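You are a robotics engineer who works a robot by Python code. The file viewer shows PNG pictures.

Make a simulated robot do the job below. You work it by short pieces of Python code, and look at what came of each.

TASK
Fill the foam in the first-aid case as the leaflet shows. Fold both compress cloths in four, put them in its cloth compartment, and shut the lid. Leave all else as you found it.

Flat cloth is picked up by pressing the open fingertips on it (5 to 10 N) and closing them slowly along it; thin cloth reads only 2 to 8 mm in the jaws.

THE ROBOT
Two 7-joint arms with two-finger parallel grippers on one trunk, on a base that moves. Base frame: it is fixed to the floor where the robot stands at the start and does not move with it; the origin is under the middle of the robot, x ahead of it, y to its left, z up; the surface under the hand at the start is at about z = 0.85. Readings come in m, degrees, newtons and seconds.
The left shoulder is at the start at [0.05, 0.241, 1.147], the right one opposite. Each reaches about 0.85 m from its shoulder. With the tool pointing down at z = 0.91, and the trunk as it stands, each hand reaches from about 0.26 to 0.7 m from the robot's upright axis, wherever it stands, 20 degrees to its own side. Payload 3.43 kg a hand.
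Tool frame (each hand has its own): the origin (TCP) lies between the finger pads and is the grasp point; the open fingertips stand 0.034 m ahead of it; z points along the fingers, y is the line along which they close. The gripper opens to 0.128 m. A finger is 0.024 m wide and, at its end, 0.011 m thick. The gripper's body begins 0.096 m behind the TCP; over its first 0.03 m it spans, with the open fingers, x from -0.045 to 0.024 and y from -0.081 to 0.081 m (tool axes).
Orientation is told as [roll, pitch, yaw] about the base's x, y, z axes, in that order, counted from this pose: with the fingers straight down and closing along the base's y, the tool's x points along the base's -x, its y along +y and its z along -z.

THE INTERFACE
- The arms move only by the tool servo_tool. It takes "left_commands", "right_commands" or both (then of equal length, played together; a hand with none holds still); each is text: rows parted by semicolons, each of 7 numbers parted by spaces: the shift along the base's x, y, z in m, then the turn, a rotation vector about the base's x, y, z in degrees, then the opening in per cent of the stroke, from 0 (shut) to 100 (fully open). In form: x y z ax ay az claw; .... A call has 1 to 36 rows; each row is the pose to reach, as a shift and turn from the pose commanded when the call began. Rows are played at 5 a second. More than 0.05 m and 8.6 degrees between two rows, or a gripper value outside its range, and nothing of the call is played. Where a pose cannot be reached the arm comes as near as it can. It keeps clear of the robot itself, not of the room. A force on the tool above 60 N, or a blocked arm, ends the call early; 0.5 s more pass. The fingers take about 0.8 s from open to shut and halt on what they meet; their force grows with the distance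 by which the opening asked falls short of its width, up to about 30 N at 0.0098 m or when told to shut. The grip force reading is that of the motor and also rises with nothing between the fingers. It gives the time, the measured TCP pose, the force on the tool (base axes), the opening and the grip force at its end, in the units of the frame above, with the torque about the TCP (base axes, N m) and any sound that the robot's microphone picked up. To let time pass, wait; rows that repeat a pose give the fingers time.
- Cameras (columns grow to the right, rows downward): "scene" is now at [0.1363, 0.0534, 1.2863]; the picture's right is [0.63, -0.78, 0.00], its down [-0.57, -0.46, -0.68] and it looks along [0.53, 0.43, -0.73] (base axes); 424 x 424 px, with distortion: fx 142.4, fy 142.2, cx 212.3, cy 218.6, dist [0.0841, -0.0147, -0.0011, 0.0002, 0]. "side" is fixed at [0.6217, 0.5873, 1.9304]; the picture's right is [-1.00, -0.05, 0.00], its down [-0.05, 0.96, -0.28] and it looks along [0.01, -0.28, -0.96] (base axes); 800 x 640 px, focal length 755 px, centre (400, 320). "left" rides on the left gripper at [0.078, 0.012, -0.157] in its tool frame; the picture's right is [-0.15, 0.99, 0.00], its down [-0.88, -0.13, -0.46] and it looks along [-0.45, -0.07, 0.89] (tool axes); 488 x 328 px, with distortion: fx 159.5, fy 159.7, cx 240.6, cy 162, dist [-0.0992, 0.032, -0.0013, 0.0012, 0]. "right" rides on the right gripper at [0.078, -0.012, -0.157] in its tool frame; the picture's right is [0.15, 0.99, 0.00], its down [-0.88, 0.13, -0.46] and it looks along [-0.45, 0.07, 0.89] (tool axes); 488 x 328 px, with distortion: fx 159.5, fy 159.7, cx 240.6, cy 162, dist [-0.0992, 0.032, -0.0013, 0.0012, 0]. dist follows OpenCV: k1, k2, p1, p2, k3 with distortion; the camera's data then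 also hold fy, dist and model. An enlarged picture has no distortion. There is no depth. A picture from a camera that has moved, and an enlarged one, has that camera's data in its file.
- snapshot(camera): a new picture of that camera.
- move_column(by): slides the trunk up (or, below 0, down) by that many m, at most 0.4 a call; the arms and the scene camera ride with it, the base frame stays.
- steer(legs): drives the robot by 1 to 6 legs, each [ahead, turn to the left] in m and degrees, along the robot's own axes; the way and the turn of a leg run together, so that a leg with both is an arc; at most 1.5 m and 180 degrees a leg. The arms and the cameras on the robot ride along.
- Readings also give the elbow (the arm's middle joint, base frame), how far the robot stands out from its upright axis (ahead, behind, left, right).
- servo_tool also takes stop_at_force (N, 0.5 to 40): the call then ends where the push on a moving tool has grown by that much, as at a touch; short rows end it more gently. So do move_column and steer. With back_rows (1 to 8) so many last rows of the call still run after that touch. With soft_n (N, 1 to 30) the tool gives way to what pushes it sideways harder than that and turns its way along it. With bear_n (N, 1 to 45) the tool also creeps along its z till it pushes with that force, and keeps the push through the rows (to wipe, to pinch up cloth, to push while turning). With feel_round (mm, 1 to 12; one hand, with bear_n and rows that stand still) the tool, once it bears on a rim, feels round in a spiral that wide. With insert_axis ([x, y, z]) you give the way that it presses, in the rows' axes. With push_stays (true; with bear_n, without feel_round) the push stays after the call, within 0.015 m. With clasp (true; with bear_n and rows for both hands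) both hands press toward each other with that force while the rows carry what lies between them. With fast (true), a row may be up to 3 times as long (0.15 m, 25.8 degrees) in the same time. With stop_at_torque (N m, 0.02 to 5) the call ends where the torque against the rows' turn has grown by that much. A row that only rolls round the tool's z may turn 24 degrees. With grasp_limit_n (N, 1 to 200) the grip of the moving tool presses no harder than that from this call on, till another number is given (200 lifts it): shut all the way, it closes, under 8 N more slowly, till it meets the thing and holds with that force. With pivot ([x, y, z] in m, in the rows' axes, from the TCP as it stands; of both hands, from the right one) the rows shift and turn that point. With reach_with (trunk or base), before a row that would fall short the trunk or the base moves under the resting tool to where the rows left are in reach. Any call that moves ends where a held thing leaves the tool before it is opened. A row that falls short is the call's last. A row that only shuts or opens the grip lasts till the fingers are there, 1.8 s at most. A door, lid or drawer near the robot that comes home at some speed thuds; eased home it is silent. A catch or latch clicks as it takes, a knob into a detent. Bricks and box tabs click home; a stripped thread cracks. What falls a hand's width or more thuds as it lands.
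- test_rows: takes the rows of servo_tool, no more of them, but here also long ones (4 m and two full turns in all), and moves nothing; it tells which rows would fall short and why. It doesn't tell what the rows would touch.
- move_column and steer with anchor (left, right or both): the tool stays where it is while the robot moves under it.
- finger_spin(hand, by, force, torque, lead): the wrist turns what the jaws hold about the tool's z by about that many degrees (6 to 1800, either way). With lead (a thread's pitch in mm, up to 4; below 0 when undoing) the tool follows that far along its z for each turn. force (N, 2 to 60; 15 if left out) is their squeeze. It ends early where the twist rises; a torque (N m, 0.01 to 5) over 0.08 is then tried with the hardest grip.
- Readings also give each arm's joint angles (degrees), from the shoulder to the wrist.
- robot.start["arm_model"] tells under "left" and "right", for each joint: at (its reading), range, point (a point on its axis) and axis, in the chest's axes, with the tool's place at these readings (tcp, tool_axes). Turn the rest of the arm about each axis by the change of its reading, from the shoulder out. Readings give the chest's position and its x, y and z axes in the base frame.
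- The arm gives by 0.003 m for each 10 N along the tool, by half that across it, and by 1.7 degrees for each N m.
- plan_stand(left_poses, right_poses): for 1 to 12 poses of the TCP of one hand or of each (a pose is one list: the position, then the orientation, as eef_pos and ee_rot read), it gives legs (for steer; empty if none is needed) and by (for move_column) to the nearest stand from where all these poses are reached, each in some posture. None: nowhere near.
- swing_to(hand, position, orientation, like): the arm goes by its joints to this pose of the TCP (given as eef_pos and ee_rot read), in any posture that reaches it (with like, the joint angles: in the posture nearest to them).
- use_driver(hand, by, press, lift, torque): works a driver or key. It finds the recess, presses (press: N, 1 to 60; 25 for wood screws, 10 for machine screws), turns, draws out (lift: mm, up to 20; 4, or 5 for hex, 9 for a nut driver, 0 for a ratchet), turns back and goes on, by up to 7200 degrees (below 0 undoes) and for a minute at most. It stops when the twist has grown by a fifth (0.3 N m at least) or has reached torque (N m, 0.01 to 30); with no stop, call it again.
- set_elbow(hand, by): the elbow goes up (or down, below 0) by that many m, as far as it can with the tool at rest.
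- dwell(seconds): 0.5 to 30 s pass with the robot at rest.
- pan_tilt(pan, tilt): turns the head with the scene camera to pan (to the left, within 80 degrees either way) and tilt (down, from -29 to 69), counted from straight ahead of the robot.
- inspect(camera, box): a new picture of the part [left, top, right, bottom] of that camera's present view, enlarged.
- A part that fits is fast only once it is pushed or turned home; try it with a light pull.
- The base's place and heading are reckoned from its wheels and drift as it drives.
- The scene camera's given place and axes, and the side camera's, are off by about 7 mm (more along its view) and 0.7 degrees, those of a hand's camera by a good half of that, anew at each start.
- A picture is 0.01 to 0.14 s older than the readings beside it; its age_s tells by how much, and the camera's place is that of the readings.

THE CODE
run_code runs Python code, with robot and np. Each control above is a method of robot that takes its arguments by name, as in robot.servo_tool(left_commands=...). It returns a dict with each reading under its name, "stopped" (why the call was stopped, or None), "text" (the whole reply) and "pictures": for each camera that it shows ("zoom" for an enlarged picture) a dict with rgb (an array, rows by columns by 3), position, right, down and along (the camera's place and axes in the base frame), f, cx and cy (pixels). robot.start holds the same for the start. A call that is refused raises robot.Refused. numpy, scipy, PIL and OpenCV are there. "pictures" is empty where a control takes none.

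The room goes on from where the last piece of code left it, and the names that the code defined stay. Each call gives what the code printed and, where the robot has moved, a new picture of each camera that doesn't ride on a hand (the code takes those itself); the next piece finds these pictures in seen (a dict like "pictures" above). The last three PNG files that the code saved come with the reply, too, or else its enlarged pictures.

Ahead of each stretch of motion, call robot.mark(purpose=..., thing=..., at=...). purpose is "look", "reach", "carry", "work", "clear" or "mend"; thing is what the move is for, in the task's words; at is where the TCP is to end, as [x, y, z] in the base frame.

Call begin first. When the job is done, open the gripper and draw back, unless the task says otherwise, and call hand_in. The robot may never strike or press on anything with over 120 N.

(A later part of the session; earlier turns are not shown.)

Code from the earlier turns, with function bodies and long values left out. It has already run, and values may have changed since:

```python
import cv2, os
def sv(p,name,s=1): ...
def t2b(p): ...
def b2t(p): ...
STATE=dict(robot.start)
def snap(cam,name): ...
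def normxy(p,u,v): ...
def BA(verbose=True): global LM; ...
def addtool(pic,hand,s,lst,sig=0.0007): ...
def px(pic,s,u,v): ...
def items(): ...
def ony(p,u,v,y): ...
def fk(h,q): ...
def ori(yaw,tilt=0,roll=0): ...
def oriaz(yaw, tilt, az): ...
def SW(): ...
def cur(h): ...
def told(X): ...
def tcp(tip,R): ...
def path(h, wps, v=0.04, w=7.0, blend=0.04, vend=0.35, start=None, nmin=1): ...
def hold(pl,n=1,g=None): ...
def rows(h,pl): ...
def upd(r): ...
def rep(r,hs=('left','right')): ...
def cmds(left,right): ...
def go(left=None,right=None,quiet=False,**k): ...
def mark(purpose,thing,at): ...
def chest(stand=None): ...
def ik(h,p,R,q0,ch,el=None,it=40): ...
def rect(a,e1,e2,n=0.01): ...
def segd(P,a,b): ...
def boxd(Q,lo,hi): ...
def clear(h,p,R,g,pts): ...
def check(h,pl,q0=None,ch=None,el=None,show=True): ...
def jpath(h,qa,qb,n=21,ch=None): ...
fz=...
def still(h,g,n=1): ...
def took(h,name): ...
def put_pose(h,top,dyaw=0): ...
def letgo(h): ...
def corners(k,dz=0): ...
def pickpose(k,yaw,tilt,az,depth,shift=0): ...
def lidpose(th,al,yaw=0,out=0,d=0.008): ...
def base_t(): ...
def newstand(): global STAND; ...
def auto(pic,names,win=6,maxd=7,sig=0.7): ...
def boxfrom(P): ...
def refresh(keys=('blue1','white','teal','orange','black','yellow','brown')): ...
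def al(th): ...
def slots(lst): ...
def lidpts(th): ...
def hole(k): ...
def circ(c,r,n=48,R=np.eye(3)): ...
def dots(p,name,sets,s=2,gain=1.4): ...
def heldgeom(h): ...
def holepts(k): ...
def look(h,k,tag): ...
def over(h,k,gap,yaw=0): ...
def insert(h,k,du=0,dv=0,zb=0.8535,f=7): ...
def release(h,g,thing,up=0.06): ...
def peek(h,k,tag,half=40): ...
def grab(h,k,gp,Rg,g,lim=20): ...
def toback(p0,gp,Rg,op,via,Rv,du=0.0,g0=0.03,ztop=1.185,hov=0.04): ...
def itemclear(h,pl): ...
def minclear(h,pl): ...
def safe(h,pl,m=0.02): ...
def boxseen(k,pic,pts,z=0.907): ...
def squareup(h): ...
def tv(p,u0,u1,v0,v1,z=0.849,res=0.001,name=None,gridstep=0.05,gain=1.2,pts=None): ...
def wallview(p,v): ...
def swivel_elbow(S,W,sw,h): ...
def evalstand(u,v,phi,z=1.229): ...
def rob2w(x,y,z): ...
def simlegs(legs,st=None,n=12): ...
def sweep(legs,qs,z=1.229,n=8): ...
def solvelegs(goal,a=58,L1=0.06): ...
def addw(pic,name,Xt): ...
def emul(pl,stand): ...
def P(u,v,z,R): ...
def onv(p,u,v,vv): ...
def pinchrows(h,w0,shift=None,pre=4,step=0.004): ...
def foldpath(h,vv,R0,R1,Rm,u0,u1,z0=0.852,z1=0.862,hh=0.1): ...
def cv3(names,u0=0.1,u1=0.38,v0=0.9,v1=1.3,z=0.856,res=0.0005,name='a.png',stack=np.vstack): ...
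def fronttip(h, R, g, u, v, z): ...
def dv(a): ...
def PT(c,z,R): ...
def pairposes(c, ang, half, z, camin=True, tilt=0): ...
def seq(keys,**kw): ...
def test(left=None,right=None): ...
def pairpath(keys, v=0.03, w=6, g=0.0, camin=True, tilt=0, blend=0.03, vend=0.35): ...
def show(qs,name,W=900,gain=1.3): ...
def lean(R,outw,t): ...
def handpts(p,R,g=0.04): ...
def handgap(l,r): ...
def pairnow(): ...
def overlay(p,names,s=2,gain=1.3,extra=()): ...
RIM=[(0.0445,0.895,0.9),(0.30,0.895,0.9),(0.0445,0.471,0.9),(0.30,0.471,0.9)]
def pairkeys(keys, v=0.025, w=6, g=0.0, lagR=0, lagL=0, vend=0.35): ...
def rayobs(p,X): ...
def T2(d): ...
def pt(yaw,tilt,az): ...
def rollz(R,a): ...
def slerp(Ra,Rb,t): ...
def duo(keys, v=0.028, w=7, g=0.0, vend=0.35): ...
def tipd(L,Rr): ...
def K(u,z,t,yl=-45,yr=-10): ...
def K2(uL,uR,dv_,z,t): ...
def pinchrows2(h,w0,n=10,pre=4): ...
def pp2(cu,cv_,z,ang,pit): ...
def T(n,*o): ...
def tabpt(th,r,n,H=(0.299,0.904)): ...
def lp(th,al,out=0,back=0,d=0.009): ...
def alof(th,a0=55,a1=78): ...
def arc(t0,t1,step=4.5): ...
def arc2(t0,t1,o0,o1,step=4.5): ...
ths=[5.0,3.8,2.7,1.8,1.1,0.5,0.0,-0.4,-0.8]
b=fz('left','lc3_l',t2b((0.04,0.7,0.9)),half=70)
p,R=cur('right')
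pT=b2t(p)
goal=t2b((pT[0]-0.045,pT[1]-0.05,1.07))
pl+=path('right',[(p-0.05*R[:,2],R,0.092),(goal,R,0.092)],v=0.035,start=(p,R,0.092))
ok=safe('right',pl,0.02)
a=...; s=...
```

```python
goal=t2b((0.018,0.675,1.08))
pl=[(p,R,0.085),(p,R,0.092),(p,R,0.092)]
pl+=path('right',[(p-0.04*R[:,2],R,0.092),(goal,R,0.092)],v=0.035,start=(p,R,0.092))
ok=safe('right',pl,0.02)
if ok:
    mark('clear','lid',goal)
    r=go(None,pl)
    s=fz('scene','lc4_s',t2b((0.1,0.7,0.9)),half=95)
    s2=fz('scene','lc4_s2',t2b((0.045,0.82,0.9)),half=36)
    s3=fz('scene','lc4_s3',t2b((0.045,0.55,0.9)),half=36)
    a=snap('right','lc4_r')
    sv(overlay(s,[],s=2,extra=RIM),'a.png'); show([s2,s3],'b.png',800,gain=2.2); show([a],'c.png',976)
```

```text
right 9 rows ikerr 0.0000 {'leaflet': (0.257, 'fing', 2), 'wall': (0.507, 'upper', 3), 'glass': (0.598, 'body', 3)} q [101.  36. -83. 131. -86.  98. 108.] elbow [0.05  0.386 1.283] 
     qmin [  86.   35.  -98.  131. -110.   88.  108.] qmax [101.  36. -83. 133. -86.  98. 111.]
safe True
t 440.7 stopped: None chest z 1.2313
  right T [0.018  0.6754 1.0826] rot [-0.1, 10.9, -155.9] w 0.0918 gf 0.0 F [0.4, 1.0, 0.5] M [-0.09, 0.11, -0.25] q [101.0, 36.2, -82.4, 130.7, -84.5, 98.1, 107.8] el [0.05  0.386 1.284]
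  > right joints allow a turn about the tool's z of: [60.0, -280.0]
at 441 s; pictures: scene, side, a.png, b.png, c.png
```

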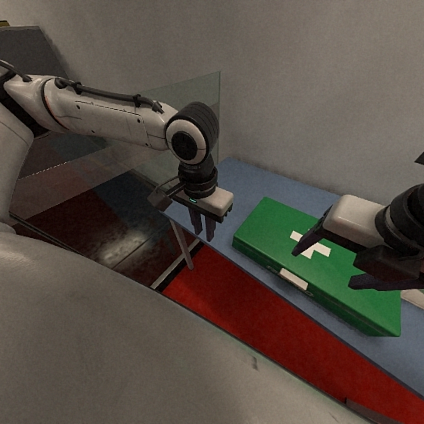

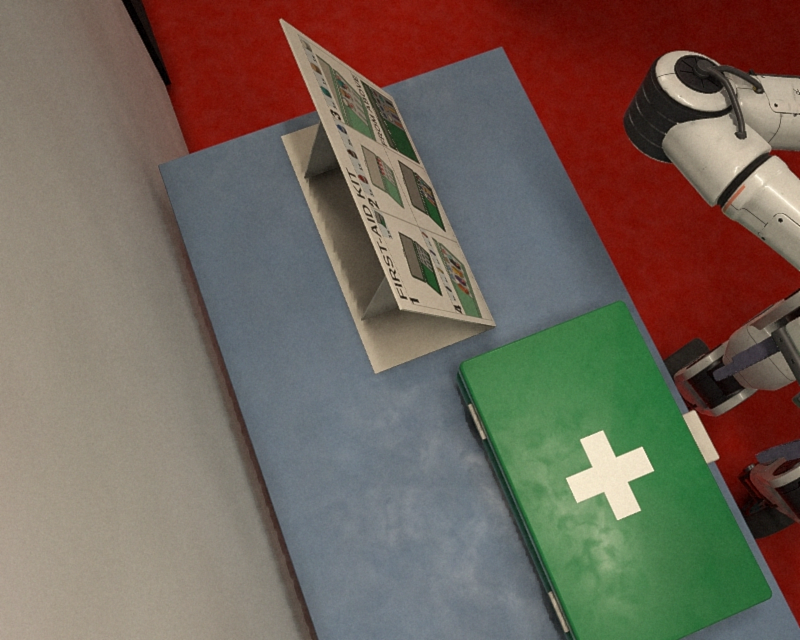

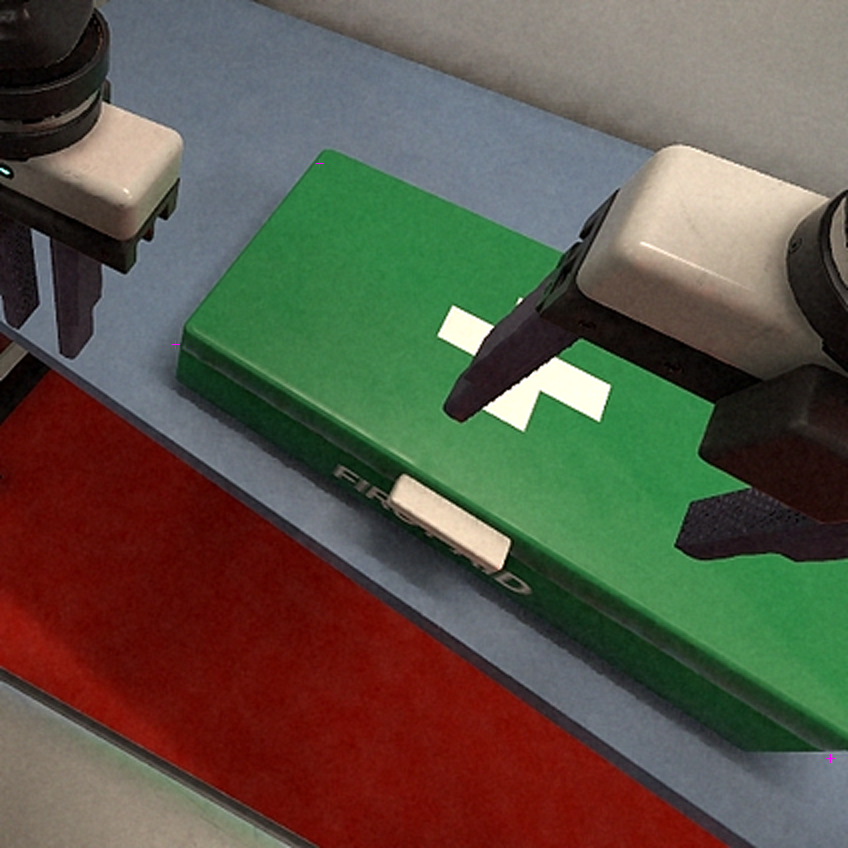

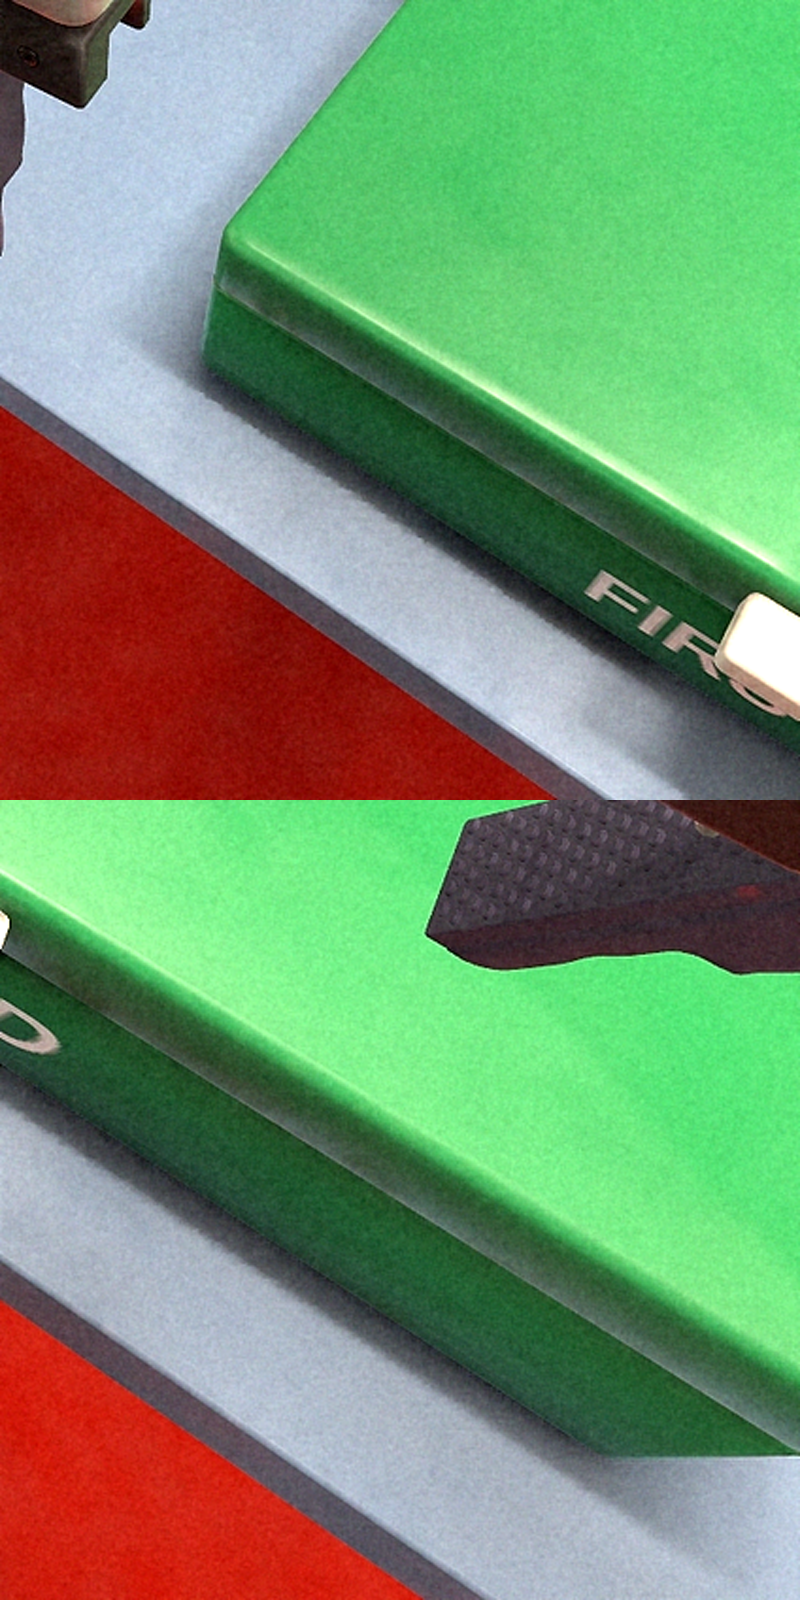

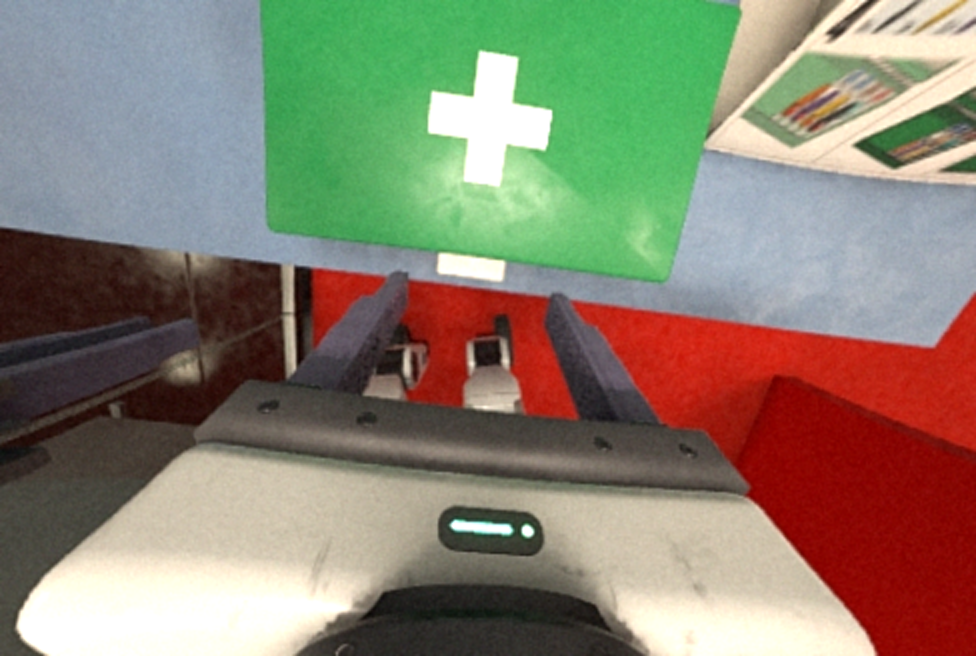

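```python
p0=robot.start['pictures']['side']['rgb']; p1=robot.snapshot(camera='side')['pictures']['side']['rgb']
sv(np.hstack([p0,p1]),'a.png')
g0=cv2.Canny(cv2.GaussianBlur(cv2.cvtColor(p0.astype(np.uint8),cv2.COLOR_RGB2GRAY),(5,5),1.2),15,40)
o=p1.astype(np.uint8).copy(); o=cv2.resize(o,None,fx=1.5,fy=1.5); m=cv2.resize(g0,None,fx=1.5,fy=1.5,interpolation=cv2.INTER_NEAREST)>0; o[m]=(255,0,255)
sv(o,'b.png')
print(STATE['left_width'],STATE['right_width'],b2t(cur('left')[0]).round(3),b2t(cur('right')[0]).round(3))
```

```text
0.0294 0.0918 [-0.049  0.94   1.034] [0.018 0.675 1.083]
at 441 s; pictures: a.png, b.png
```

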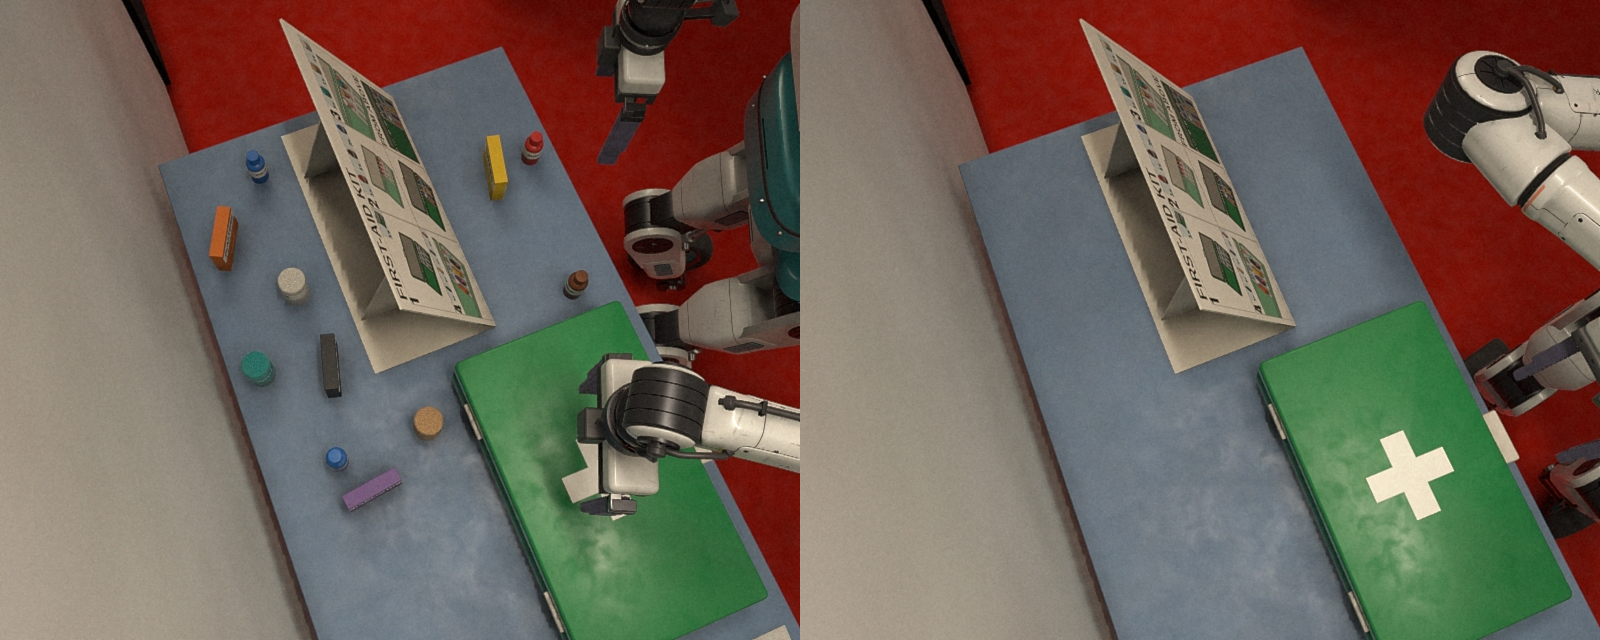

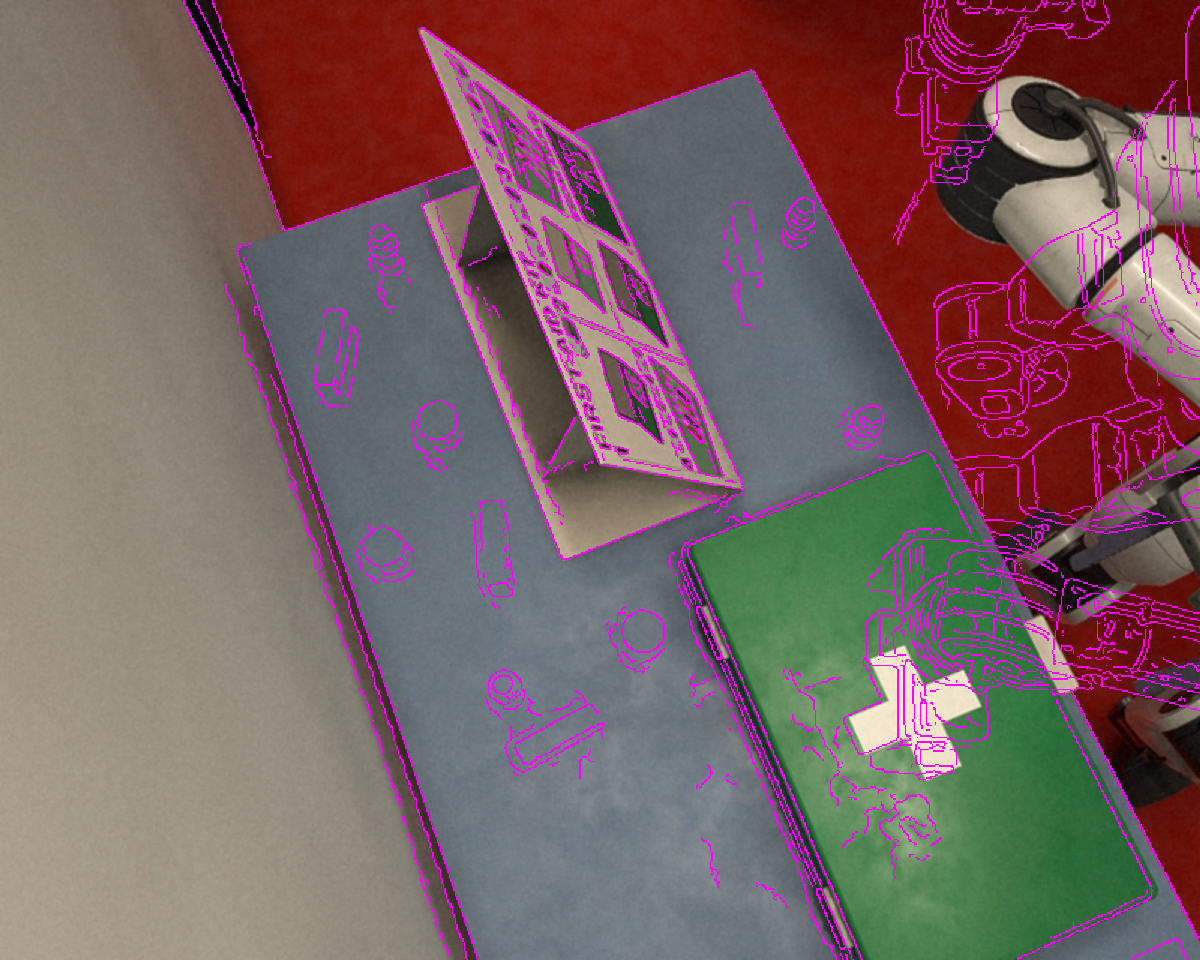

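Request:
hand_in()

```text
Handed in.
```

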